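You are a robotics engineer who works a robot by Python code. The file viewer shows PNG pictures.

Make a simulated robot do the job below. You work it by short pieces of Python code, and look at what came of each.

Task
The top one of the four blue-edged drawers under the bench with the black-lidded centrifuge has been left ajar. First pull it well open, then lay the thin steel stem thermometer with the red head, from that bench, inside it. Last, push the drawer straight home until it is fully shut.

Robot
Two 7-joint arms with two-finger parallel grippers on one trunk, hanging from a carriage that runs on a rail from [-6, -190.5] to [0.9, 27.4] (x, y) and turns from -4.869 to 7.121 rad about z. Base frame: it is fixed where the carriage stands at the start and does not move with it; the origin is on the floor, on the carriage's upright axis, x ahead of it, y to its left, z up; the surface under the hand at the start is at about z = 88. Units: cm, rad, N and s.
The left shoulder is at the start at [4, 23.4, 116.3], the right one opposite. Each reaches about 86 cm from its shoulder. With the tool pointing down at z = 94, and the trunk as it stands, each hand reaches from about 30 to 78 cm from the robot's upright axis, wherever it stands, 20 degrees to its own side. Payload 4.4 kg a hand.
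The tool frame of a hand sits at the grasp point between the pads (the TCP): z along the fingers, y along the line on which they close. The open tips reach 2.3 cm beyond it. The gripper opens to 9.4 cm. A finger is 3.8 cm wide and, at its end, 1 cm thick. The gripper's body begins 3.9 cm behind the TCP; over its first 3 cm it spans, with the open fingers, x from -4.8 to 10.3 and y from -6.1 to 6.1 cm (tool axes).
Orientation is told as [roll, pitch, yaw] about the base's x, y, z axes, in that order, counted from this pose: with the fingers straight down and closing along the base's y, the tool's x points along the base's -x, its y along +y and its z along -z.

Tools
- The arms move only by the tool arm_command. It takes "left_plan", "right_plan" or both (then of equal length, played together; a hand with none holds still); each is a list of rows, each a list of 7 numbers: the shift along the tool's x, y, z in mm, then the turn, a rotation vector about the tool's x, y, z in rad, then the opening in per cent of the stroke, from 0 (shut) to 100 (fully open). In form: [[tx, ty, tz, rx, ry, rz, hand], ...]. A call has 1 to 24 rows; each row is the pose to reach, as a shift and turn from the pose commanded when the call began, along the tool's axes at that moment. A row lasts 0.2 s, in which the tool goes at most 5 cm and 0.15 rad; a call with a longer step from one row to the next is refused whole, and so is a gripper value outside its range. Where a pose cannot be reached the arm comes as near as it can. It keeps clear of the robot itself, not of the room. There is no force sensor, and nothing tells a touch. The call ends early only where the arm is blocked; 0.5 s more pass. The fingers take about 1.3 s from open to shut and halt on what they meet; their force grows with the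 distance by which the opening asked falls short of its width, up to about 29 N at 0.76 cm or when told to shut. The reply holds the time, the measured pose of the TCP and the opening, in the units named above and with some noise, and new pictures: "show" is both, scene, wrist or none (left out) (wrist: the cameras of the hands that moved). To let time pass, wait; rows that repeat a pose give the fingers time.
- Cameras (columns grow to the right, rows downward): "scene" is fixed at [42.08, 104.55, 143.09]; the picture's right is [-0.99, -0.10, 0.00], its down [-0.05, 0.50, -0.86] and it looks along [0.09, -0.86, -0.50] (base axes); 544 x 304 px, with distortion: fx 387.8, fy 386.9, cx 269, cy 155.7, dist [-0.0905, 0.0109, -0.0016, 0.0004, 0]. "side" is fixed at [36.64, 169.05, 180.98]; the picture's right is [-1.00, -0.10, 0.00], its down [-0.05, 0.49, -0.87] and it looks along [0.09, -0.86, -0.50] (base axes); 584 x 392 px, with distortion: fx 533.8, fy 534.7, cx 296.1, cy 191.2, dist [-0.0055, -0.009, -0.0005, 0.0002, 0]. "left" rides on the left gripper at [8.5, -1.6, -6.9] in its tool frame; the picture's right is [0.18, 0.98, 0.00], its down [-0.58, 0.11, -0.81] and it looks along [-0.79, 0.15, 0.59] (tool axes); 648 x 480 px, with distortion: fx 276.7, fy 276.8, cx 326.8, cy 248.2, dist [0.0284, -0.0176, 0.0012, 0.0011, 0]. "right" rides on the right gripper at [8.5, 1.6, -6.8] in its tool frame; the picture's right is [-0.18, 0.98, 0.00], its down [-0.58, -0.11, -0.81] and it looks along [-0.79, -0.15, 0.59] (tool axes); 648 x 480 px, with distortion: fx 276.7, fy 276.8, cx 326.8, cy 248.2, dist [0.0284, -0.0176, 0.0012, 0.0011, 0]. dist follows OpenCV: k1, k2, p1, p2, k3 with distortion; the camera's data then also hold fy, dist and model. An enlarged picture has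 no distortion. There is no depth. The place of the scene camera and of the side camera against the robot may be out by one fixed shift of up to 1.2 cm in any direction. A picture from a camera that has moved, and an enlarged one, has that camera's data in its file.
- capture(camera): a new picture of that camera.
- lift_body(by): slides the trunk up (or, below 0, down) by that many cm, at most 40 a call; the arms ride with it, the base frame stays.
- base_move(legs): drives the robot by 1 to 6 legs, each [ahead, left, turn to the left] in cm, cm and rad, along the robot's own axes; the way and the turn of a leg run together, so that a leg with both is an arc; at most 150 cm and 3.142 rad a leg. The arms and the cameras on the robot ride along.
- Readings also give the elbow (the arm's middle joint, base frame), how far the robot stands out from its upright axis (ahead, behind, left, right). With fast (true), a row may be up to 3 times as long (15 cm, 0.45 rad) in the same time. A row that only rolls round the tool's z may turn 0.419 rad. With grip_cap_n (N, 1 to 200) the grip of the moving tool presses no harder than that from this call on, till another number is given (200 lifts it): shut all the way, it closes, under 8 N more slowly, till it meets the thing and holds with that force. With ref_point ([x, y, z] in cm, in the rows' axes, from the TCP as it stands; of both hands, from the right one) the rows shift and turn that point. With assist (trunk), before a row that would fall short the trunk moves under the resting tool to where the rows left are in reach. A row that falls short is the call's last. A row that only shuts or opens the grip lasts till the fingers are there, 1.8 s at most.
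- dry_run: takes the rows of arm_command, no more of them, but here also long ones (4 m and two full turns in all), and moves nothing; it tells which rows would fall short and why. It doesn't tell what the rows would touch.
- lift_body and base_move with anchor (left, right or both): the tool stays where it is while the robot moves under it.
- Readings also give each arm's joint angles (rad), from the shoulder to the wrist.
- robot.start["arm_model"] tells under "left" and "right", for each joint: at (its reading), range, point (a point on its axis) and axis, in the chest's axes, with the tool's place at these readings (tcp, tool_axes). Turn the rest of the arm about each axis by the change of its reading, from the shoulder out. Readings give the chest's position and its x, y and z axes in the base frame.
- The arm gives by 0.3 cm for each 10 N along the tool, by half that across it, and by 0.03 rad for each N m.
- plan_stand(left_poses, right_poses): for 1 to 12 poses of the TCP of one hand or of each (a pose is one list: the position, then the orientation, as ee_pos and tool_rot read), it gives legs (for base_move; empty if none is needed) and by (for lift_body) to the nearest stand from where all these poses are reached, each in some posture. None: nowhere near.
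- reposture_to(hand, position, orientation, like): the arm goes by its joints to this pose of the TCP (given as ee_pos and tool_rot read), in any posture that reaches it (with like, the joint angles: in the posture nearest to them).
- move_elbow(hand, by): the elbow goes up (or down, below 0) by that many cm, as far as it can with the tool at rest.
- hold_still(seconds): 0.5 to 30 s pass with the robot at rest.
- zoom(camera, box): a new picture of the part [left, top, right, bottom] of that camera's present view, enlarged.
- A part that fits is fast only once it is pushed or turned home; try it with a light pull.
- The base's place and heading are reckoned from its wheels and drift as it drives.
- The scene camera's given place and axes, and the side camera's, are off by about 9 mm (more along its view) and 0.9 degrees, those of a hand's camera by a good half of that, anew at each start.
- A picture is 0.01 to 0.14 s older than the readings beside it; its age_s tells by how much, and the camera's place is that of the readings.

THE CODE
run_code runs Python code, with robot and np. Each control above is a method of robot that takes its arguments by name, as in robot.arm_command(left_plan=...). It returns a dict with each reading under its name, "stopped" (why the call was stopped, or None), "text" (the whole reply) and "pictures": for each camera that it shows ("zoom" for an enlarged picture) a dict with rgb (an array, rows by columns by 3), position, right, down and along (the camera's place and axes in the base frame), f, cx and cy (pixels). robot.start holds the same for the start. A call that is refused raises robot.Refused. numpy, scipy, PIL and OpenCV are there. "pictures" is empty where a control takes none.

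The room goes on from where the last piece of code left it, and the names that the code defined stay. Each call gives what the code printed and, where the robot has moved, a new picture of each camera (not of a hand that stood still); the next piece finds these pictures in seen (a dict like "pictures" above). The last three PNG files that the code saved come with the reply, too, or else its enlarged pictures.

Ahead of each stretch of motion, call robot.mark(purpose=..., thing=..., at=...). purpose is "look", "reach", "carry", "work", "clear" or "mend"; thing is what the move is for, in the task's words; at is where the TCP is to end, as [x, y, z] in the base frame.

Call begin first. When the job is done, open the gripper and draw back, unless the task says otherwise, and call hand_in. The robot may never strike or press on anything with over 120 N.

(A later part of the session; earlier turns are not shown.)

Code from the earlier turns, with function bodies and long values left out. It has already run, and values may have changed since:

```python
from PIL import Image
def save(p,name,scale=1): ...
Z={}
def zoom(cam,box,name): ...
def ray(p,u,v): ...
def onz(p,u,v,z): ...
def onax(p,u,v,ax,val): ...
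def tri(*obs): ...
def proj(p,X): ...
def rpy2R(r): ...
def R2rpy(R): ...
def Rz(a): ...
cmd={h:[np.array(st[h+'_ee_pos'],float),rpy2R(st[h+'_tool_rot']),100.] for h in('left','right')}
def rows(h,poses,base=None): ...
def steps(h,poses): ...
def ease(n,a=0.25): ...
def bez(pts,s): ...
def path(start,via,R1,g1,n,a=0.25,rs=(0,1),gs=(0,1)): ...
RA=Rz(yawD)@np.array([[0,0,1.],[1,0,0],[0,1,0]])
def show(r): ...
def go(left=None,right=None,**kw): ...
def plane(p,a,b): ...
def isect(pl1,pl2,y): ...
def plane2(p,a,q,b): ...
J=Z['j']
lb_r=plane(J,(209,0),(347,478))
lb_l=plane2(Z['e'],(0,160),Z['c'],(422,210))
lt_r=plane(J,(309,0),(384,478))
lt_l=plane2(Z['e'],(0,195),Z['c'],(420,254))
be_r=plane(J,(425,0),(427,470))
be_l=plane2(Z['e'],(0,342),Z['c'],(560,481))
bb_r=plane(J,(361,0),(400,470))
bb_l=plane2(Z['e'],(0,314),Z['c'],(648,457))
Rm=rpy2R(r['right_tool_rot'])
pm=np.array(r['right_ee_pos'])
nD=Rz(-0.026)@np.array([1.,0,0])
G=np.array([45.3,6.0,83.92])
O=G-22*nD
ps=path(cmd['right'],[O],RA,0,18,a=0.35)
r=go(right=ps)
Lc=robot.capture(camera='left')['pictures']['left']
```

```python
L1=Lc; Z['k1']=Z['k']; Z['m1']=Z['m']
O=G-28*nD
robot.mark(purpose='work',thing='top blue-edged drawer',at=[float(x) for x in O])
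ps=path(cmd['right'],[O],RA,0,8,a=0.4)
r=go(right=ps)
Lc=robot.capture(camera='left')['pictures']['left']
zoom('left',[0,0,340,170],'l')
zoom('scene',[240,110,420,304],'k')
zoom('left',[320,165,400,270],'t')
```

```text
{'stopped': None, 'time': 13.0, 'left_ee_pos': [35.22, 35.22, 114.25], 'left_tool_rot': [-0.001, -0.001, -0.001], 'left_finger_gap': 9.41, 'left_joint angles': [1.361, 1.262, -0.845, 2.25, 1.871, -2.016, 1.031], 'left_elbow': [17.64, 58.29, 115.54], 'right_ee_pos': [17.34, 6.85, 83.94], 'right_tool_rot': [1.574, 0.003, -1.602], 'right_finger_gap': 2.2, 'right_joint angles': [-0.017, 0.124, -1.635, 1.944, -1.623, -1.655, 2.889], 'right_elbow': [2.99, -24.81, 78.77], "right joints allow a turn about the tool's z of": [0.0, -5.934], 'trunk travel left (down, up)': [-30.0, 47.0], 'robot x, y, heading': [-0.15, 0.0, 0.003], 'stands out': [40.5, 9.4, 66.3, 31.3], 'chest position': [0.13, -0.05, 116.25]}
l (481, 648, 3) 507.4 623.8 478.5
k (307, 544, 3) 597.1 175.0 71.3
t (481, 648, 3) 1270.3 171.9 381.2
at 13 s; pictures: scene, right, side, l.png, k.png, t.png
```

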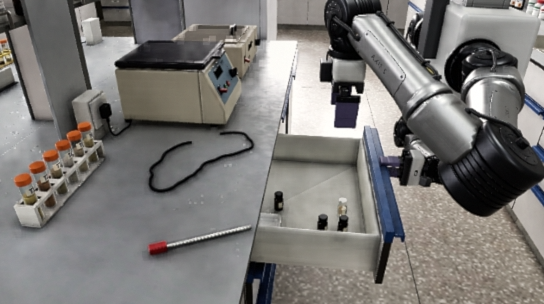

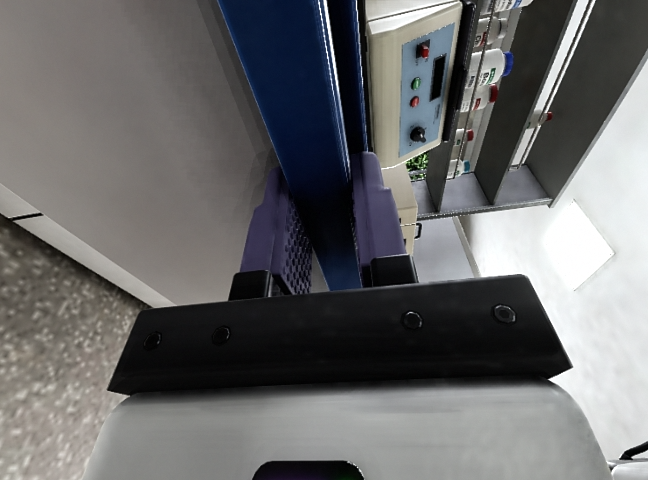

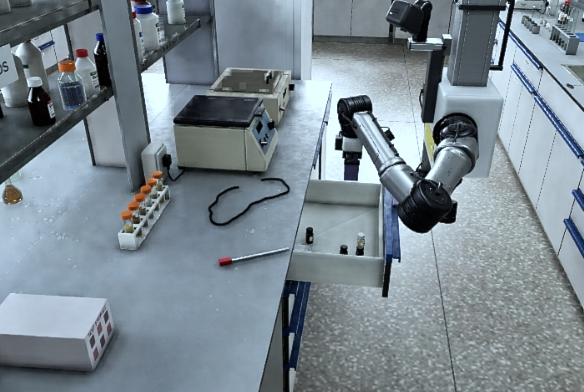

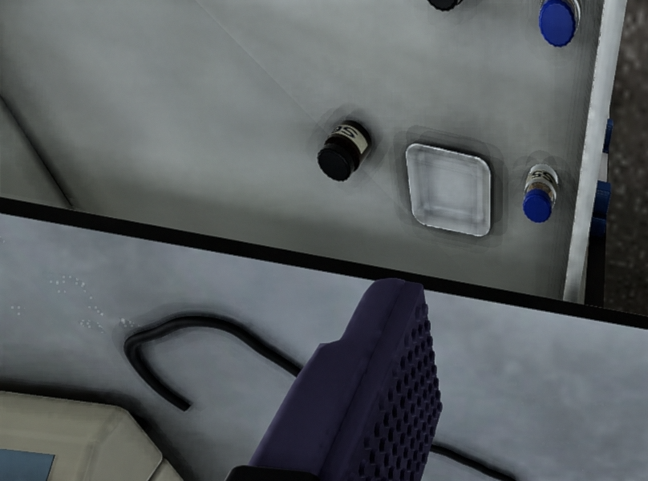

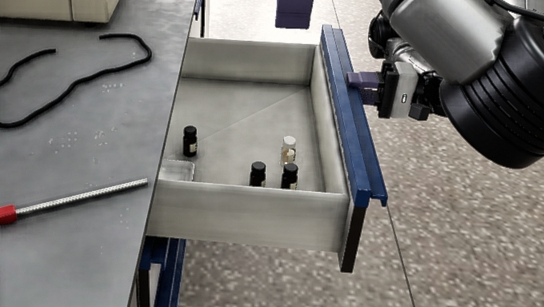

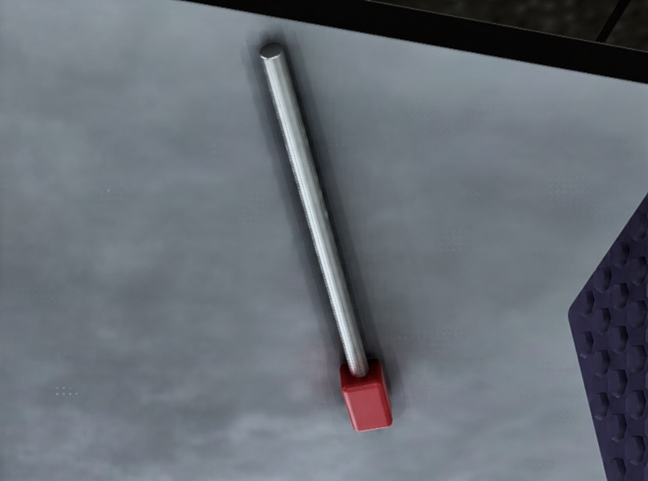

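```python
zoom('scene',[140,210,260,270],'u')
zoom('side',[210,230,300,280],'v')
zoom('scene',[250,150,400,290],'w')
T=Z['t']
print('tip',onz(T,272,51,88.5).round(2),'joint',onz(T,360,372,88.8).round(2),'head end top',onz(T,375,429,89.6).round(2))
print('head corners',[onz(T,*uv,89.6).round(2) for uv in[(347,391),(384,385),(358,431),(392,426)]])
```

```text
u (307, 544, 3) 1721.1 583.9 -227.1
v (391, 584, 3) 3458.8 558.5 -217.2
w (307, 544, 3) 829.8 149.2 12.1
tip [52.   41.59 88.5 ] joint [67.51 49.37 88.8 ] head end top [70.39 50.89 89.6 ]
head corners [array([67.88, 48.84, 89.6 ]), array([67.18, 50.24, 89.6 ]), array([70.68, 50.2 , 89.6 ]), array([70.03, 51.55, 89.6 ])]
at 13 s; pictures: u.png, v.png, w.png
```

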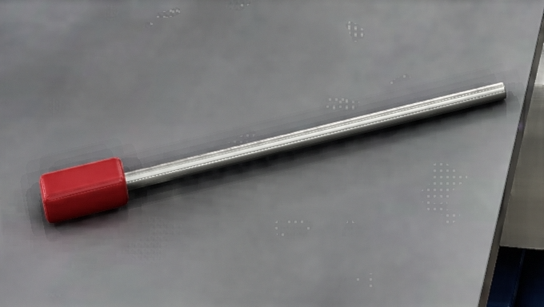

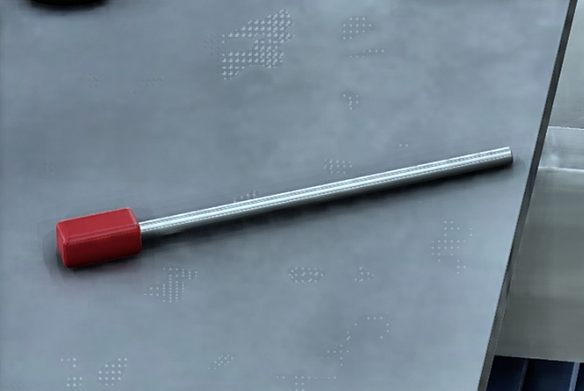

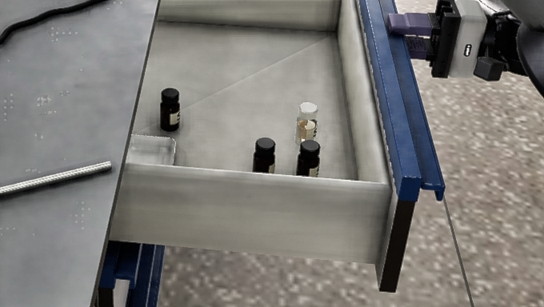

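```python
U,V,W,K,Ll=Z['u'],Z['v'],Z['w'],Z['k'],Z['l']
print('tip',tri((U,504,91),(V,511,155),(T,272,51)))
print('joint',tri((U,126,181),(V,139,230),(T,360,371)))
print('head top corner',tri((U,44,195),(V,62,239),(T,392,426)))
print('back bottle cap',tri((W,170,93),(Ll,335,164)))
print('tray corner',tri((W,175,139),(Ll,408,145)))
sh=-6*nD
print('mid bottle cap',tri((Z['k1'],223,162),(L1,230,38)),'(before last pull)')
for nm,uv in [('far floor corner front',(336,34)),('far floor back',(155,21))]:
    print(nm,[onz(W,*uv,z).round(1) for z in(70,71,72)])
print('far floor line left cam',[ (onz(Ll,0,97,z).round(1),onz(Ll,72,205,z).round(1)) for z in(70,71,72)])
print('near wall top',onax(W,388,183,1,34.5).round(1),onax(W,378,263,1,35).round(1),'left cam',onz(Ll,568,298,82).round(1),onz(Ll,612,0,82).round(1))
print('white cap',onz(W,308,107,76.5).round(1),'black caps',onz(W,265,142,76.5).round(1),onz(W,309,145,76.5).round(1))
print('far wall top',onz(K,313,42,82).round(1),onz(K,187,38,82).round(1))
```

```text
tip (array([51.92, 41.66, 88.3 ]), [0.38, 0.57, 0.19])
joint (array([67.59, 49.51, 88.61]), [0.55, 0.6, 0.1])
head top corner (array([70.38, 51.69, 89.48]), [0.59, 0.49, 0.12])
back bottle cap (array([48.05, 14.66, 78.14]), [0.31, 0.31])
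tray corner (array([47.1 , 19.36, 74.36]), [0.14, 0.14])
mid bottle cap (array([41.73, 23.76, 78.41]), [0.21, 0.21]) (before last pull)
far floor corner front [array([ 22.7, -16.6,  70. ]), array([ 22.9, -14.9,  71. ]), array([ 23.2, -13.3,  72. ])]
far floor back [array([ 53.3, -17.8,  70. ]), array([ 53.1, -16.1,  71. ]), array([ 53. , -14.5,  72. ])]
far floor line left cam [(array([ 51.5, -15. ,  70. ]), array([ 60.4, -15. ,  70. ])), (array([ 51., -14.,  71.]), array([ 59.8, -14.1,  71. ])), (array([ 50.5, -13.1,  72. ]), array([ 59.1, -13.1,  72. ]))]
near wall top [23.3 34.5 82.5] [22.9 35.  71. ] left cam [53.5 33.7 82. ] [33.8 34.2 82. ]
white cap [29.9 13.4 76.5] black caps [35.7 21.4 76.5] [30.3 21.4 76.5]
far wall top [ 23.3 -16.2  82. ] [ 51.3 -15.3  82. ]
at 13 s; pictures: none, as the robot has not moved
```

```python
tip=np.array([51.95,41.62,88.4]); jn=np.array([67.55,49.42,88.75])
u=(jn-tip)/np.linalg.norm(jn-tip); yawT=np.arctan2(u[1],u[0]); print(yawT)
C=tip+11.5*u; print(C)
RT=rpy2R([0,0,yawT])
H=np.array([C[0],C[1],94.5])
ps=path(cmd['left'],[[C[0]-3,C[1]-1.3,110],H],RT,40,14,a=0.35)
print(steps('left',ps))
d=robot.dry_run(left_plan=rows('left',ps+[[np.array([C[0],C[1],90.45]),RT,40]])); print({k:v for k,v in d.items() if k!='pictures'})
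if 'every row' in d['text']:
    robot.mark(purpose='reach',thing='steel stem thermometer',at=[float(C[0]),float(C[1]),90.45])
    r=go(left=ps)
```

```text
0.46364760900080654
[62.23384228 46.76192114 88.63072723]
(np.float64(4.15), 0.051)
{'stopped': None, 'text': 'every row is in reach', 'every row is in reach': ''}
{'stopped': None, 'time': 17.3, 'left_ee_pos': [62.16, 47.07, 94.33], 'left_tool_rot': [0.001, 0.002, 0.464], 'left_finger_gap': 3.81, 'left_joint angles': [1.325, 0.876, -1.285, 1.094, 1.389, -1.583, 0.66], 'left_elbow': [29.89, 50.27, 110.53], 'right_ee_pos': [17.21, 6.8, 83.88], 'right_tool_rot': [1.573, -0.001, -1.598], 'right_finger_gap': 2.2, 'right_joint angles': [-0.012, 0.124, -1.644, 1.946, -1.618, -1.662, 2.887], 'right_elbow': [3.45, -25.05, 78.7], "left joints allow a turn about the tool's z of": [3.665, -2.269], 'trunk travel left (down, up)': [-30.0, 47.0], 'robot x, y, heading': [-0.15, 0.0, 0.003], 'stands out': [67.2, 9.4, 57.7, 31.3], 'chest position': [0.1, -0.05, 116.23]}
at 17 s; pictures: scene, left, side
```

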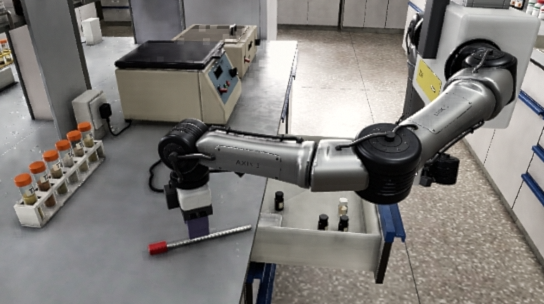

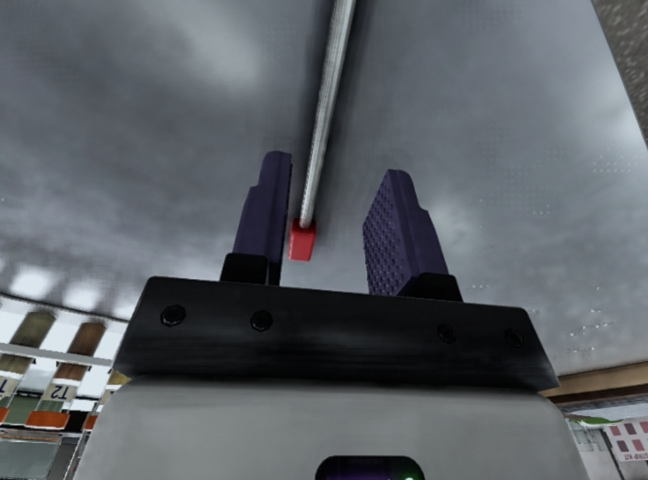

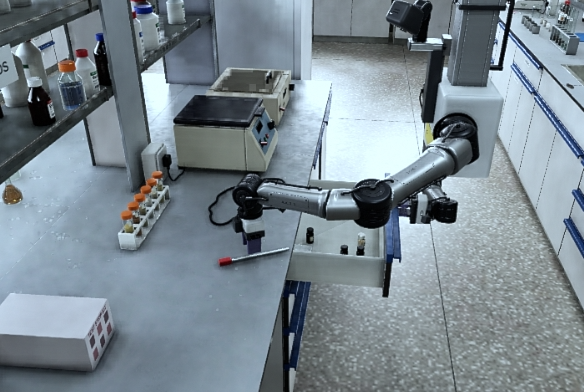

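```python
L2=seen['left']
pm=np.array(r['left_ee_pos']);Rm=rpy2R(r['left_tool_rot'])
for uv,z in [((345,2),88.5),((323,120),88.65),((305,224),88.75)]:
    X=onz(L2,*uv,z); print(X.round(2),(Rm.T@(X-pm)).round(2))
print('joint',tri((L2,305,224),(T,360,371)))
print('head corner',tri((L2,310,260),(T,392,426)),tri((L2,289,259),(T,358,431)))
for q in [(1.9,1.9,2.3),(1.9,-1.9,2.3)]: print(proj(L2,pm+Rm@np.array(q)).round(0))
zoom('left',[250,130,430,280],'n')
zoom('scene',[140,190,260,270],'u2')
```

```text
[57.17 44.02 88.5 ] [ 5.81 -0.5   5.84]
[61.01 45.92 88.65] [ 1.53 -0.52  5.68]
[67.61 49.28 88.75] [-5.87 -0.47  5.57]
joint (array([68.09, 49.59, 88.27]), [0.02, 0.02])
head corner (array([70.69, 51.82, 89.08]), [0.04, 0.04]) (array([72.4 , 50.85, 88.39]), [0.01, 0.01])
[383. 167.]
[288. 152.]
n (481, 648, 3) 890.4 282.2 378.9
u2 (307, 544, 3) 1444.1 533.7 -128.3
at 17 s; pictures: n.png, u2.png
```

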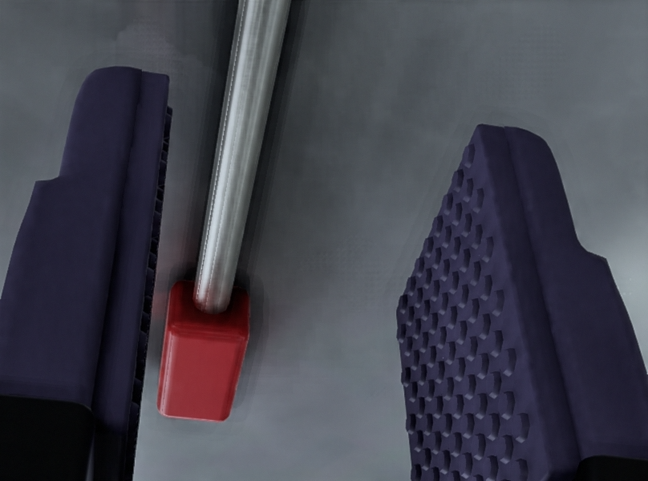

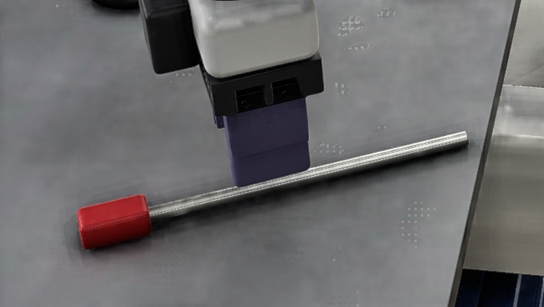

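```python
GT=np.array([C[0],C[1],90.6])+RT@np.array([0,-0.6,0])
ps=path(cmd['left'],[GT],RT,30,4,a=0.45)+[[GT,RT,0]]
r=go(left=ps)
zoom('scene',[140,190,260,270],'u2')
```

```text
{'stopped': None, 'time': 19.1, 'left_ee_pos': [62.37, 46.38, 90.61], 'left_tool_rot': [0.003, 0.001, 0.464], 'left_finger_gap': 0.66, 'left_joint angles': [1.265, 0.852, -1.286, 1.075, 1.37, -1.522, 0.663], 'left_elbow': [29.9, 49.48, 109.12], 'right_ee_pos': [17.2, 6.8, 83.88], 'right_tool_rot': [1.573, -0.001, -1.598], 'right_finger_gap': 2.2, 'right_joint angles': [-0.012, 0.124, -1.644, 1.946, -1.618, -1.662, 2.887], 'right_elbow': [3.45, -25.05, 78.7], "left joints allow a turn about the tool's z of": [3.665, -2.269], 'trunk travel left (down, up)': [-30.0, 47.0], 'robot x, y, heading': [-0.15, 0.0, 0.003], 'stands out': [67.4, 9.4, 57.1, 31.3], 'chest position': [0.1, -0.05, 116.23]}
u2 (307, 544, 3) 1444.1 533.7 -128.3
at 19 s; pictures: scene, left, side, u2.png
```

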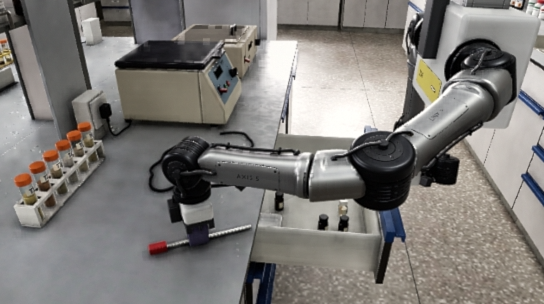

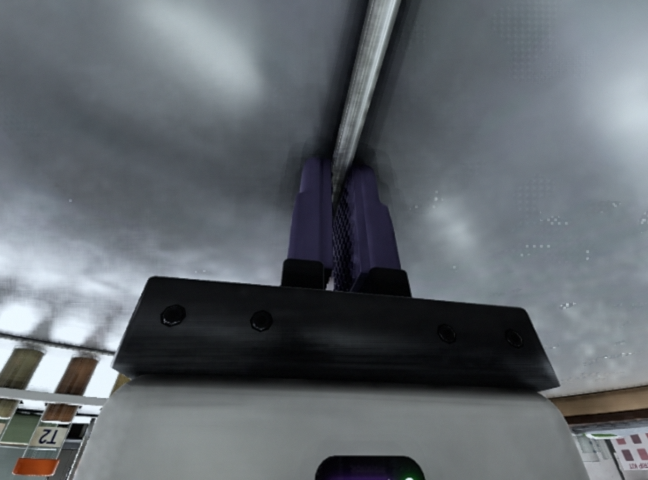

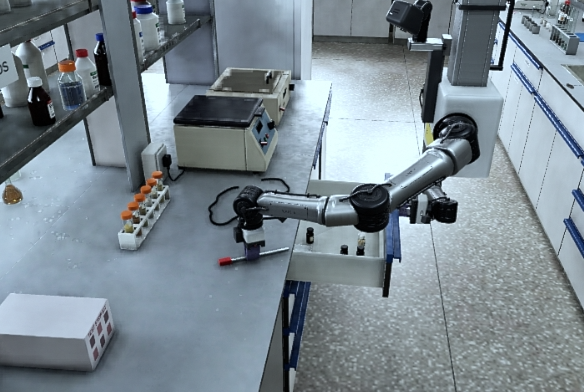

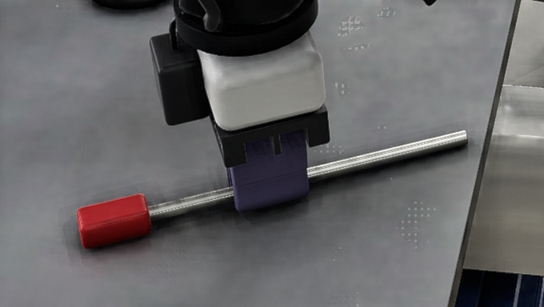

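```python
pm=np.array(r['left_ee_pos']);Rm=rpy2R(r['left_tool_rot'])
print(seen['left']['position'])
p=zoom('scene',[130,110,290,270],'u3')
for q in [(8.5,-1.6,-6.9),(-4.8,0,-6.9),(0,0,2.3),(10.3,0,-5)]: print(q,proj(p,pm+Rm@np.array(q)).round(0))
p=zoom('side',[200,170,320,280],'u4')
for q in [(8.5,-1.6,-6.9),(-4.8,0,-6.9),(0,0,2.3),(10.3,0,-5)]: print(q,proj(p,pm+Rm@np.array(q)).round(0))
```

```text
[55.4  41.04 97.51]
u3 (307, 544, 3) 728.6 385.4 86.9
(8.5, -1.6, -6.9) [320. 152.]
(-4.8, 0, -6.9) [197. 188.]
(0, 0, 2.3) [253. 246.]
(10.3, 0, -5) [341. 171.]
u4 (391, 584, 3) 1902.2 420.6 75.3
(8.5, -1.6, -6.9) [345. 176.]
(-4.8, 0, -6.9) [190. 220.]
(0, 0, 2.3) [254. 302.]
(10.3, 0, -5) [373. 202.]
at 19 s; pictures: u3.png, u4.png
```

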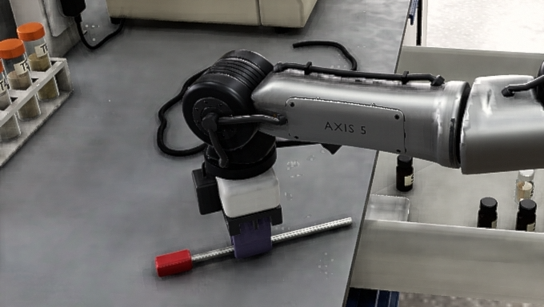

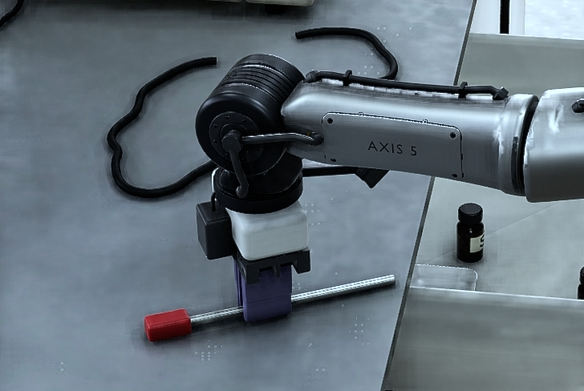

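```python
PL=np.array([38.0,0.5,88.0])
ps=path(cmd['left'],[[GT[0],GT[1],104],[40,22,104],[38,0.5,102],PL],RT,0,22,a=0.3)
ok=True
for p,R,g in ps:
    he=p+R@np.array([-9.5,0,2.6]); tp=p+R@np.array([11.6,0,2.6])
    print(p.round(1),he.round(1),tp.round(1))
print(steps('left',ps))
d=robot.dry_run(left_plan=rows('left',ps+[[np.array([38,0.5,80.]),RT,0],[np.array([38,0.5,74.]),RT,0]])); print(d['text'])
if 'every row' in d['text']:
    robot.mark(purpose='carry',thing='steel stem thermometer',at=[38.0,0.5,75.0])
    r=go(left=ps)
```

```text
[62.5 46.2 90.9] [71.  50.5 88.3] [52.1 41.  88.3]
[62.4 46.1 91.9] [70.9 50.4 89.3] [52.  41.  89.3]
[62.1 45.8 93.3] [70.6 50.  90.7] [51.7 40.6 90.7]
[61.3 44.9 95.2] [69.8 49.1 92.6] [51.  39.7 92.6]
[60.  43.3 97. ] [68.5 47.5 94.4] [49.6 38.1 94.4]
[58.1 40.9 98.6] [66.6 45.1 96. ] [47.7 35.7 96. ]
[55.8 37.8 99.9] [64.3 42.1 97.3] [45.4 32.7 97.3]
[ 53.5  34.5 100.8] [62.  38.8 98.2] [43.1 29.4 98.2]
[ 51.3  31.1 101.4] [59.8 35.4 98.8] [40.9 25.9 98.8]
[ 49.1  27.6 101.7] [57.6 31.9 99.1] [38.7 22.4 99.1]
[ 47.   24.  101.7] [55.5 28.3 99.1] [36.7 18.8 99.1]
[ 45.1  20.4 101.5] [53.6 24.6 98.9] [34.7 15.2 98.9]
[ 43.3  16.7 101. ] [51.8 20.9 98.4] [33.  11.5 98.4]
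[ 41.7  13.  100.2] [50.2 17.2 97.6] [31.4  7.8 97.6]
[40.3  9.3 98.9] [48.8 13.6 96.3] [29.9  4.1 96.3]
[39.2  5.9 97.2] [47.7 10.1 94.6] [28.8  0.7 94.6]
[38.5  3.3 95.1] [47.   7.5 92.5] [28.1 -1.9 92.5]
[38.2  1.7 92.8] [46.7  5.9 90.2] [27.8 -3.5 90.2]
[38.   0.9 90.8] [46.5  5.1 88.2] [27.7 -4.3 88.2]
[38.   0.6 89.2] [46.5  4.8 86.6] [27.6 -4.6 86.6]
[38.   0.5 88.3] [46.5  4.8 85.7] [27.6 -4.7 85.7]
[38.   0.5 88. ] [46.5  4.7 85.4] [27.6 -4.7 85.4]
(np.float64(4.13), 0.0)
every row is in reach
{'stopped': None, 'time': 23.8, 'left_ee_pos': [37.9, 0.56, 87.68], 'left_tool_rot': [0.001, 0.002, 0.464], 'left_finger_gap': 0.66, 'left_joint angles': [1.204, 0.344, -1.553, 2.018, 1.216, -1.623, 2.126], 'left_elbow': [38.16, 32.9, 103.35], 'right_ee_pos': [17.19, 6.8, 83.88], 'right_tool_rot': [1.573, -0.001, -1.598], 'right_finger_gap': 2.2, 'right_joint angles': [-0.012, 0.124, -1.644, 1.946, -1.618, -1.663, 2.889], 'right_elbow': [3.45, -25.05, 78.7], "left joints allow a turn about the tool's z of": [5.236, -1.047], 'trunk travel left (down, up)': [-30.0, 47.0], 'robot x, y, heading': [-0.15, 0.0, 0.003], 'stands out': [45.9, 9.4, 38.9, 31.3], 'chest position': [0.1, -0.05, 116.27]}
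at 24 s; pictures: scene, left, side
```

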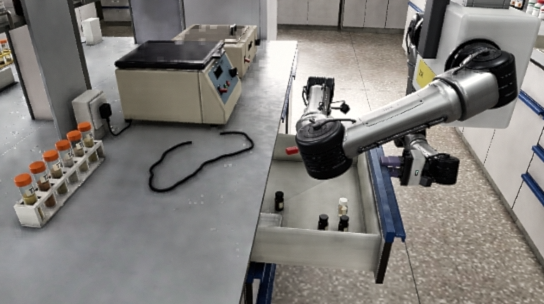

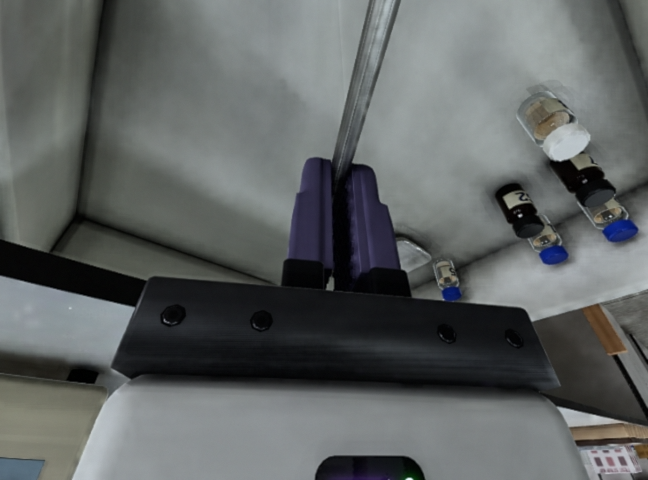

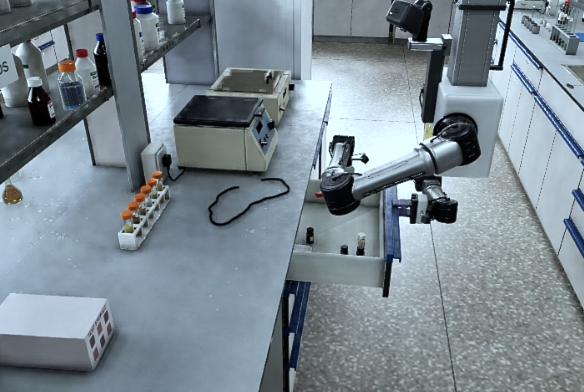

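```python
L3=seen['left']; rr=r
zoom('left',[480,60,648,270],'o')
zoom('left',[0,0,340,300],'p')
zoom('scene',[255,170,365,240],'q')
```

```text
o (481, 648, 3) 629.9 -152.1 432.2
p (481, 648, 3) 429.2 545.1 401.0
q (307, 544, 3) 1674.8 92.9 -61.9
at 24 s; pictures: o.png, p.png, q.png
```

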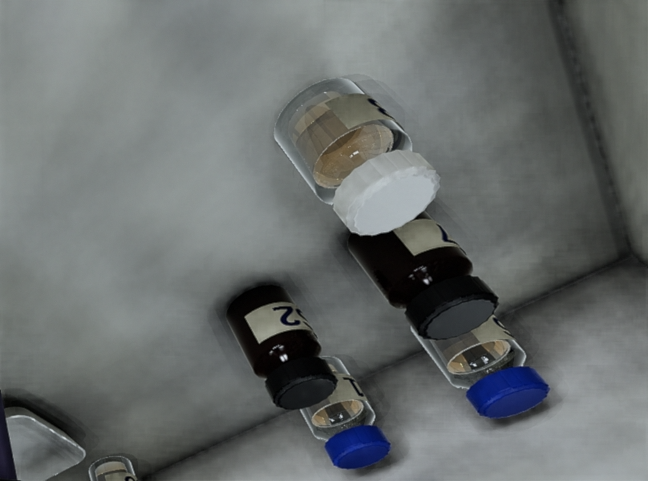

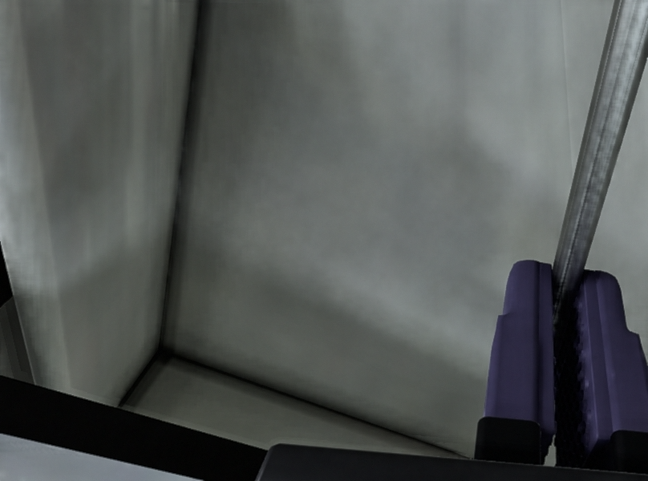

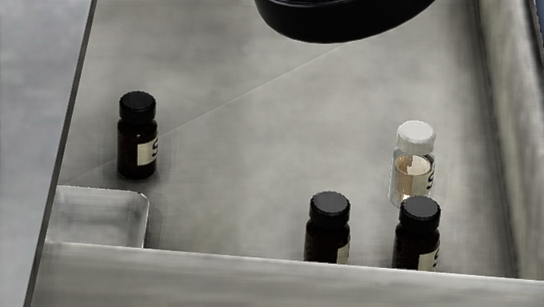

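```python
Oo,Pp,Q=Z['o'],Z['p'],Z['q']
print('white cap',tri((Oo,391,199),(Q,416,130)))
print('black cap S2',tri((Oo,306,393),(Q,329,201)))
print('black cap front',tri((Oo,458,319),(Q,420,205)))
L1s=dict(L1); L1s['position']=L1['position']-6.1*nD
print('black cap S2 left-left',tri((Oo,306,393),(L1s,230,39)))
print('blue cap left-left',tri((Oo,358,451),(L1s,286,56)),tri((L3,452,296),(Ll,537,207)))
# far floor line
a=plane(Pp,(203,0),(163,346)); b=plane(Ll,(0,97),(72,205)); c=plane(W,(336,34),(155,21))
def isx(p1,p2,x):
    A=np.array([p1[0][[1,2]],p2[0][[1,2]]]);bb=np.array([p1[1]-p1[0][0]*x,p2[1]-p2[0][0]*x]);y,z=np.linalg.solve(A,bb);return np.array([x,y,z]).round(2)
print('far floor line',[isx(a,b,x) for x in(40,55)],[isx(a,c,x) for x in(30,40,55)])
for z in(71,72,73):
    print(z,'back corner',onz(Pp,163,348,z).round(1),'near front corner',onz(Oo,633,256,z).round(1),'near line',onz(Oo,145,480,z).round(1),'front line',onz(Oo,552,0,z).round(1),'far',onz(Pp,203,0,z).round(1))
print('bottle base: ',[ (onz(Q,137,167,z).round(1),onz(Ll,352,137,z).round(1)) for z in(71,72,73)])
```

```text
white cap (array([29.95, 15.09, 77.71]), [0.02, 0.02])
black cap S2 (array([35.63, 22.87, 77.65]), [0.07, 0.07])
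black cap front (array([30.28, 22.75, 77.7 ]), [0.08, 0.08])
black cap S2 left-left (array([35.82, 23.71, 77.18]), [0.13, 0.13])
blue cap left-left (array([36.41, 31.06, 76.92]), [0.22, 0.22]) (array([48.51, 30.27, 77.09]), [0.11, 0.11])
far floor line [array([ 40.  , -12.4 ,  72.66]), array([ 55.  , -12.94,  72.15])] [array([ 30.  , -12.08,  72.88]), array([ 40.  , -12.29,  72.99]), array([ 55.  , -12.59,  73.17])]
71 back corner [ 68.9 -13.7  71. ] near front corner [24.  35.3 71. ] near line [48.4 34.9 71. ] front line [23.6 18.7 71. ] far [ 42.9 -13.   71. ]
72 back corner [ 67.3 -13.3  72. ] near front corner [24.3 33.6 72. ] near line [47.7 33.2 72. ] front line [23.9 17.7 72. ] far [ 42.4 -12.7  72. ]
73 back corner [ 65.7 -12.9  73. ] near front corner [24.6 31.9 73. ] near line [46.9 31.5 73. ] front line [24.3 16.7 73. ] far [ 41.9 -12.3  73. ]
bottle base:  [(array([48.2, 12.1, 71. ]), array([48.7, 13.7, 71. ])), (array([48.2, 13.4, 72. ]), array([48.2, 14.1, 72. ])), (array([48.1, 14.7, 73. ]), array([47.8, 14.5, 73. ]))]
at 24 s; pictures: none, as the robot has not moved
```

```python
ps=path(cmd['left'],[[38,0.5,77.2]],RT,0,7,a=0.4)
r=go(left=ps)
L4=seen['left'] if False else robot.capture(camera='left')['pictures']['left']
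zoom('scene',[260,130,380,240],'q2')
```

```text
{'stopped': None, 'time': 25.7, 'left_ee_pos': [38.06, 0.68, 77.08], 'left_tool_rot': [0.0, 0.002, 0.464], 'left_finger_gap': 0.66, 'left_joint angles': [1.061, 0.332, -1.667, 1.855, 1.033, -1.468, 2.039], 'left_elbow': [35.78, 32.91, 98.24], 'right_ee_pos': [17.19, 6.8, 83.88], 'right_tool_rot': [1.573, -0.001, -1.598], 'right_finger_gap': 2.2, 'right_joint angles': [-0.012, 0.124, -1.644, 1.948, -1.618, -1.663, 2.887], 'right_elbow': [3.1, -24.93, 78.61], "left joints allow a turn about the tool's z of": [5.236, -1.571], 'trunk travel left (down, up)': [-30.0, 47.0], 'robot x, y, heading': [-0.15, 0.0, 0.003], 'stands out': [44.9, 9.4, 38.8, 31.3], 'chest position': [0.1, -0.05, 116.2]}
q2 (307, 544, 3) 1067.9 129.7 71.3
at 26 s; pictures: scene, left, side, q2.png
```

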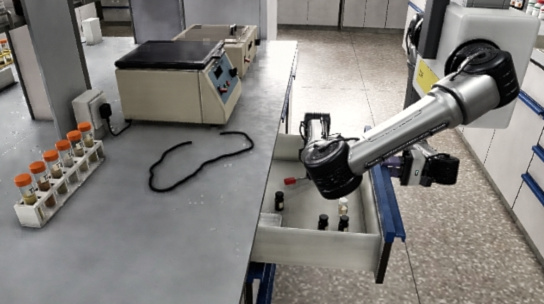

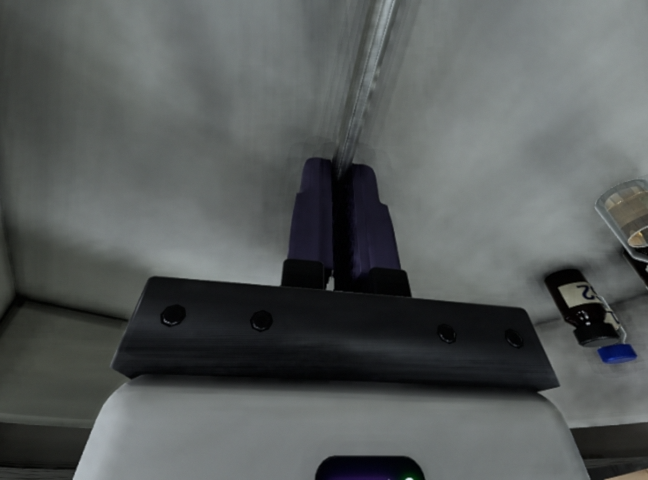

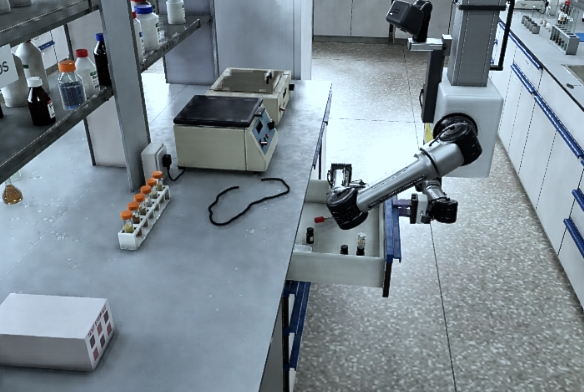

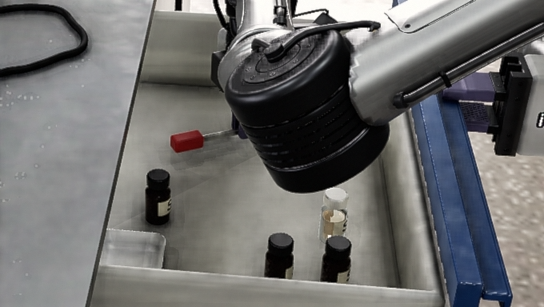

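```python
def zoomg(cam,box,name,g=0.6):
    p=zoom(cam,box,name); a=np.asarray(p['rgb']).astype(float); lo,hi=np.percentile(a,[1,99]); Image.fromarray((255*np.clip((a-lo)/(hi-lo),0,1)**g).astype('uint8')).save(name+'.png'); return p
P4=zoomg('left',[0,220,160,360],'p4',0.8)
O4=zoomg('left',[510,230,648,380],'o4',0.8)
print('corner',tri((L4,17,294),(Pp,163,348)))
print('cap',tri((L4,601,343),(Oo,306,393)),tri((L4,622,359),(Oo,358,451)))
print([ (z,onz(L4,17,294,z).round(1)) for z in(71.5,72,72.5,73)])
```

```text
p4 (481, 648, 3) 951.9 1171.4 98.4
o4 (481, 648, 3) 893.6 -482.9 59.5
corner (array([ 67.97, -13.56,  71.58]), [0.12, 0.12])
cap (array([35.56, 23.33, 77.37]), [0.08, 0.08]) (array([35.89, 29.94, 77.4 ]), [0.16, 0.16])
[(71.5, array([ 68.2, -13.7,  71.5])), (72, array([ 66.7, -13.4,  72. ])), (72.5, array([ 65.2, -13. ,  72.5])), (73, array([ 63.7, -12.6,  73. ]))]
at 26 s; pictures: p4.png, o4.png
```

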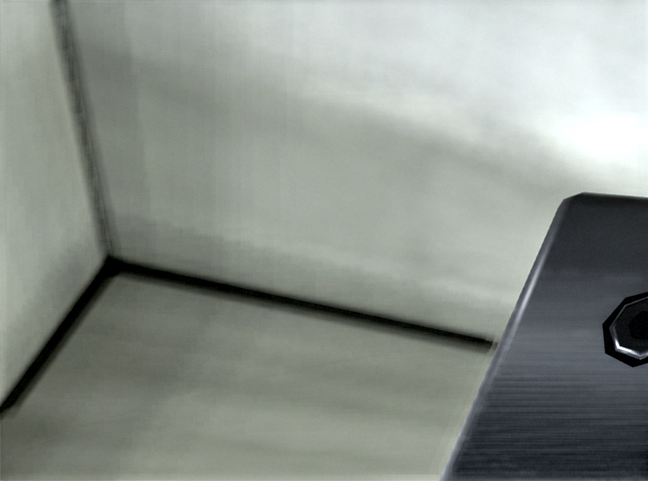

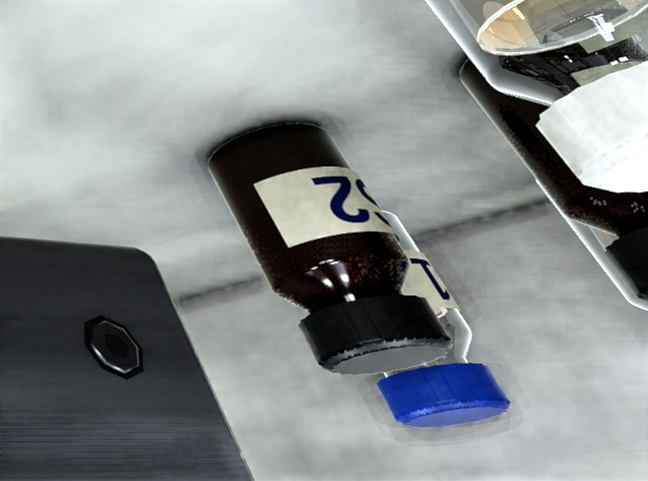

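```python
print('corner',tri((P4,111,265),(Pp,163,350)))
print('label corner',tri((O4,255,183),(Oo,245,316)),tri((O4,287,247),(Oo,259,343)))
cap,_=tri((O4,388,357),(Oo,306,393)); print('cap',cap,_)
for z in(71.5,72,72.5):
    print(z,[round(float(np.linalg.norm(onz(O4,*uv,z)[:2]-cap[:2])),2) for uv in[(210,160),(240,134),(275,123),(320,125)]],[round(float(np.linalg.norm(onz(Oo,*uv,z)[:2]-cap[:2])),2) for uv in[(227,313),(240,292),(265,283)]])
# radius from the flanks
for p,a_,b_ in[(O4,(211,165),(272,290)),(Oo,(227,315),(255,373))]:
    n,d=plane(p,a_,b_); print('radius',abs(n@np.array([cap[0],cap[1],74])-d))
print('near floor line',isx(plane(O4,(180,300),(545,202)),plane(Oo,(145,480),(633,256)),36))
```

```text
corner (array([ 67.57, -13.35,  72.  ]), [0.08, 0.08])
label corner (array([35.98, 22.23, 73.03]), [0.07, 0.07]) (array([36.02, 22.22, 74.74]), [0.05, 0.05])
cap [35.59 23.53 77.25] [0.08, 0.08]
71.5 [1.2, 0.87, 0.96, 1.32] [1.29, 1.16, 1.08]
72 [1.49, 1.97, 2.01, 1.64] [1.45, 1.73, 1.6]
72.5 [2.39, 3.08, 3.11, 2.52] [1.82, 2.32, 2.16]
radius 1.2676864571688
radius 1.370528179006893
near floor line [36.   34.24 71.49]
at 26 s; pictures: none, as the robot has not moved
```

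```python
PD=np.array([38,0.5,74.5])
r=go(left=path(cmd['left'],[PD],RT,0,4,a=0.45))
zoom('scene',[275,160,335,205],'q3')
```

```text
{'stopped': None, 'time': 26.7, 'left_ee_pos': [38.21, 0.67, 74.53], 'left_tool_rot': [0.0, 0.0, 0.464], 'left_finger_gap': 0.66, 'left_joint angles': [1.037, 0.323, -1.698, 1.805, 1.004, -1.421, 2.025], 'left_elbow': [35.27, 32.59, 97.56], 'right_ee_pos': [17.19, 6.8, 83.88], 'right_tool_rot': [1.573, -0.001, -1.598], 'right_finger_gap': 2.2, 'right_joint angles': [-0.012, 0.124, -1.644, 1.946, -1.618, -1.663, 2.887], 'right_elbow': [3.06, -25.2, 78.83], "left joints allow a turn about the tool's z of": [5.236, -1.745], 'trunk travel left (down, up)': [-30.0, 47.0], 'robot x, y, heading': [-0.15, 0.0, 0.003], 'stands out': [44.6, 9.4, 38.5, 31.3], 'chest position': [0.11, -0.04, 116.24]}
q3 (307, 544, 3) 2630.9 26.8 -29.5
at 27 s; pictures: scene, left, side, q3.png
```

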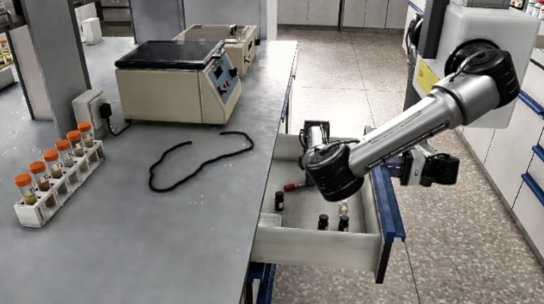

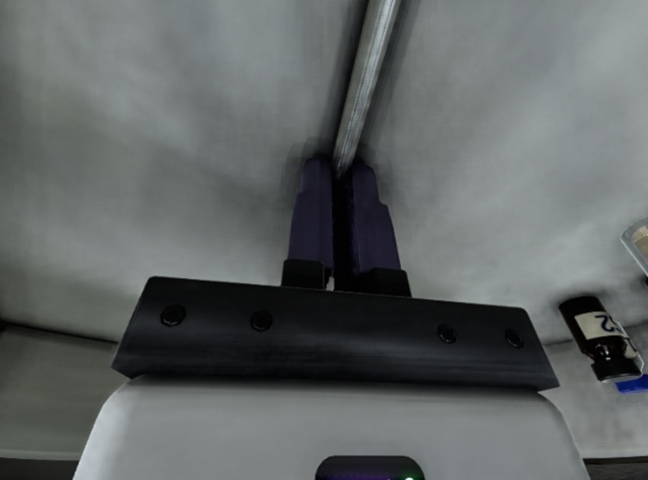

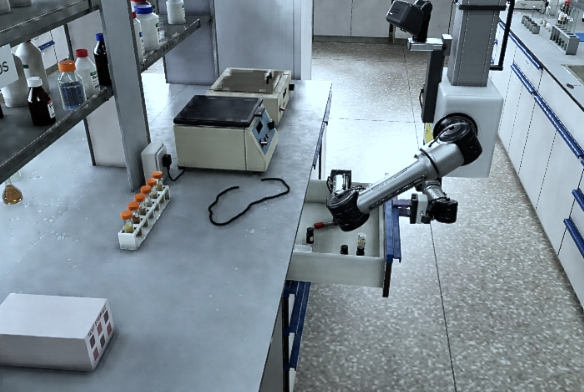

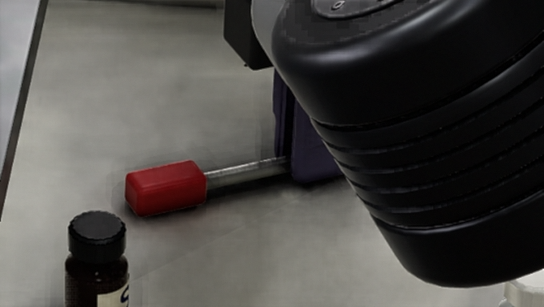

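```python
E=np.array([37,14,102.])
robot.mark(purpose='clear',thing='steel stem thermometer',at=[float(x) for x in E])
ps=[[PD,RT,35]]+path([PD,RT,35],[[38,0.5,92],[38,0.5,100],E],RT,100,13,a=0.35,gs=(0.4,1))
print(steps('left',ps))
d=robot.dry_run(left_plan=rows('left',ps)); print(d['text'])
if 'every row' in d['text']:
    r=go(left=ps)
    zoom('scene',[250,130,400,280],'q3')
```

```text
(np.float64(4.12), 0.0)
every row is in reach
{'stopped': None, 'time': 30.5, 'left_ee_pos': [36.99, 13.93, 101.72], 'left_tool_rot': [0.0, 0.001, 0.463], 'left_finger_gap': 9.25, 'left_joint angles': [1.379, 0.719, -1.304, 2.309, 1.559, -1.77, 2.032], 'left_elbow': [33.53, 45.73, 111.5], 'right_ee_pos': [17.18, 6.8, 83.88], 'right_tool_rot': [1.573, -0.001, -1.598], 'right_finger_gap': 2.2, 'right_joint angles': [-0.012, 0.124, -1.644, 1.946, -1.618, -1.662, 2.887], 'right_elbow': [3.06, -25.2, 78.83], "left joints allow a turn about the tool's z of": [4.887, -0.873], 'trunk travel left (down, up)': [-30.0, 47.0], 'robot x, y, heading': [-0.15, 0.0, 0.003], 'stands out': [42.2, 9.4, 53.3, 31.3], 'chest position': [0.09, -0.04, 116.25]}
q3 (307, 544, 3) 777.2 157.2 51.9
at 31 s; pictures: scene, left, side, q3.png
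```

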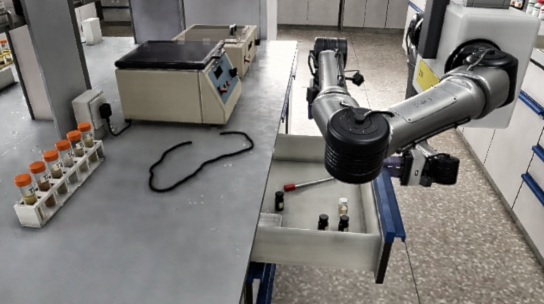

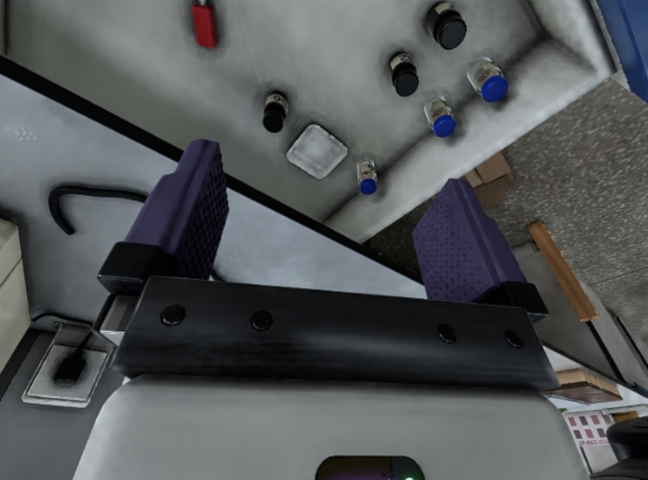

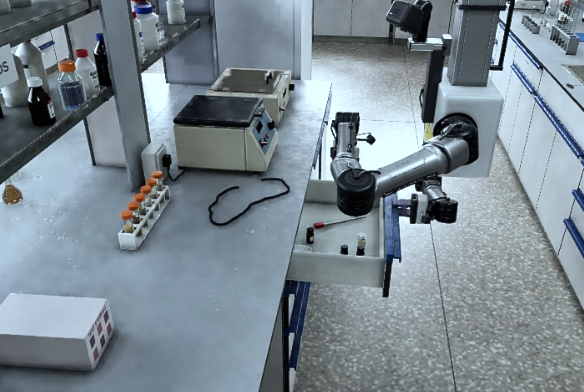

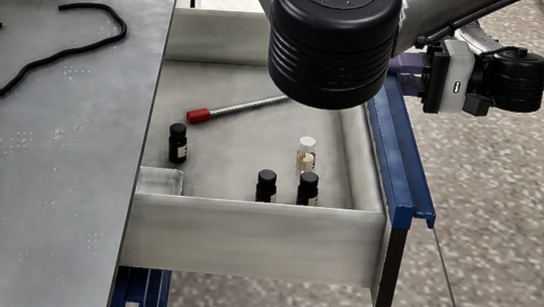

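```python
O=cmd['right'][0].copy()
B=O-2.4*nD; B[2]=83.95
robot.mark(purpose='reach',thing='top blue-edged drawer',at=[float(x) for x in B])
ps=[[O,RA,36],[O-0.8*nD,RA,36],[O-1.9*nD,RA,36],[B,RA,36],[B,RA,0]]
d=robot.dry_run(right_plan=rows('right',ps+[[G+k*nD,RA,0] for k in(-25,-20,-15,-10,-5,0,2.4)])); print(d['text'])
if 'every row' in d['text']:
    r=go(right=ps)
    zoom('side',[370,185,440,240],'s5')
```

```text
every row is in reach
{'stopped': None, 'time': 33.6, 'left_ee_pos': [36.96, 13.79, 101.47], 'left_tool_rot': [0.0, 0.001, 0.465], 'left_finger_gap': 9.25, 'left_joint angles': [1.379, 0.719, -1.304, 2.309, 1.557, -1.77, 2.032], 'left_elbow': [33.63, 45.68, 111.03], 'right_ee_pos': [14.7, 6.74, 83.98], 'right_tool_rot': [1.573, -0.001, -1.598], 'right_finger_gap': 0.0, 'right_joint angles': [-0.052, 0.122, -1.677, 1.941, -1.669, -1.682, 2.887], 'right_elbow': [1.85, -24.59, 78.8], "right joints allow a turn about the tool's z of": [0.0, -6.283], 'trunk travel left (down, up)': [-30.0, 47.0], 'robot x, y, heading': [-0.15, 0.0, 0.003], 'stands out': [42.2, 9.4, 53.2, 31.5], 'chest position': [-0.02, 0.06, 116.32]}
s5 (391, 584, 3) 3804.3 -484.5 44.0
at 34 s; pictures: scene, right, side, s5.png
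```

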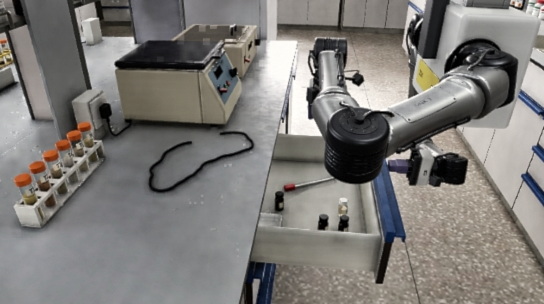

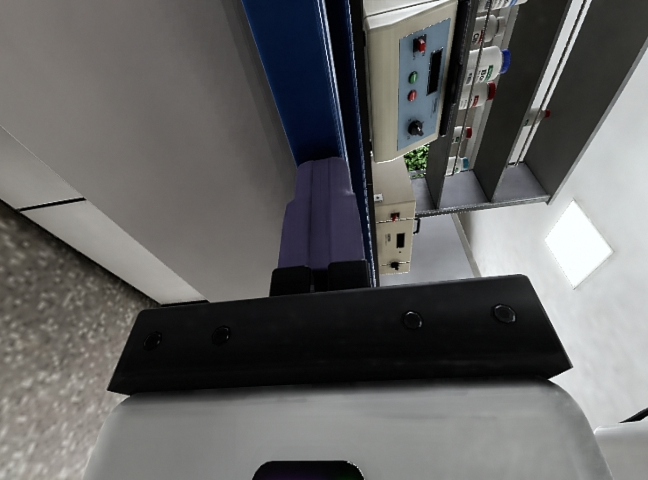

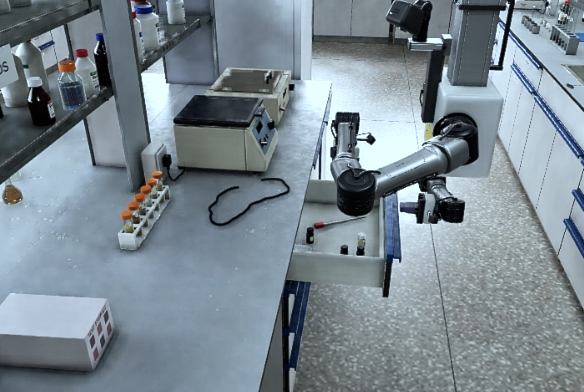

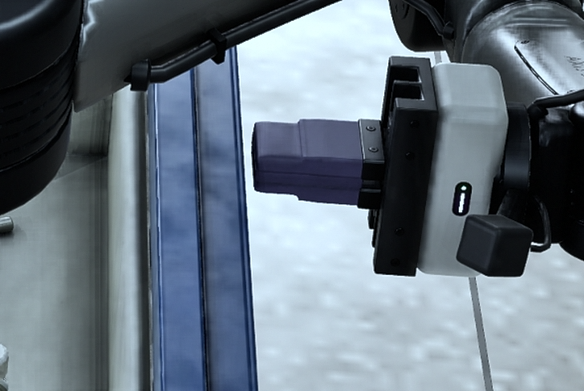

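```python
F=G+2.25*nD; F[2]=83.95
robot.mark(purpose='work',thing='top blue-edged drawer',at=[float(x) for x in F])
v=np.array([0.35,0.6,0.9,1.3,1.6,1.9,2.1,2.2,2.2,2.2,2.2,2.2,2.2,2.1,1.9,1.7,1.45,1.2,0.95,0.75,0.55,0.4,0.3,0.2]); s=np.cumsum(v)/v.sum()
ps=[[B+(F-B)*k,RA,0] for k in s]
print(steps('right',ps))
r=go(right=ps)
zoom('side',[265,225,345,305],'s6')
zoom('scene',[240,110,330,200],'s7')
zoom('scene',[235,200,305,300],'s8')
```

```text
(np.float64(2.15), 0.0)
{'stopped': None, 'time': 38.7, 'left_ee_pos': [36.98, 14.01, 101.57], 'left_tool_rot': [0.0, 0.003, 0.465], 'left_finger_gap': 9.25, 'left_joint angles': [1.379, 0.719, -1.304, 2.309, 1.559, -1.77, 2.033], 'left_elbow': [33.63, 45.68, 111.03], 'right_ee_pos': [47.39, 5.89, 84.08], 'right_tool_rot': [1.575, 0.001, -1.6], 'right_finger_gap': 0.0, 'right_joint angles': [0.4, 0.098, -1.215, 1.674, -1.117, -1.279, 2.99], 'right_elbow': [19.87, -24.33, 82.27], "right joints allow a turn about the tool's z of": [0.0, -6.283], 'trunk travel left (down, up)': [-30.0, 47.0], 'robot x, y, heading': [-0.15, 0.0, 0.003], 'stands out': [49.7, 9.4, 53.2, 30.6], 'chest position': [-0.04, -0.03, 116.3]}
s6 (391, 584, 3) 2614.4 248.3 -165.5
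s7 (307, 544, 3) 1316.7 217.3 155.7
s8 (307, 544, 3) 1163.8 268.9 -133.6
at 39 s; pictures: scene, right, side, s6.png, s7.png, s8.png
```

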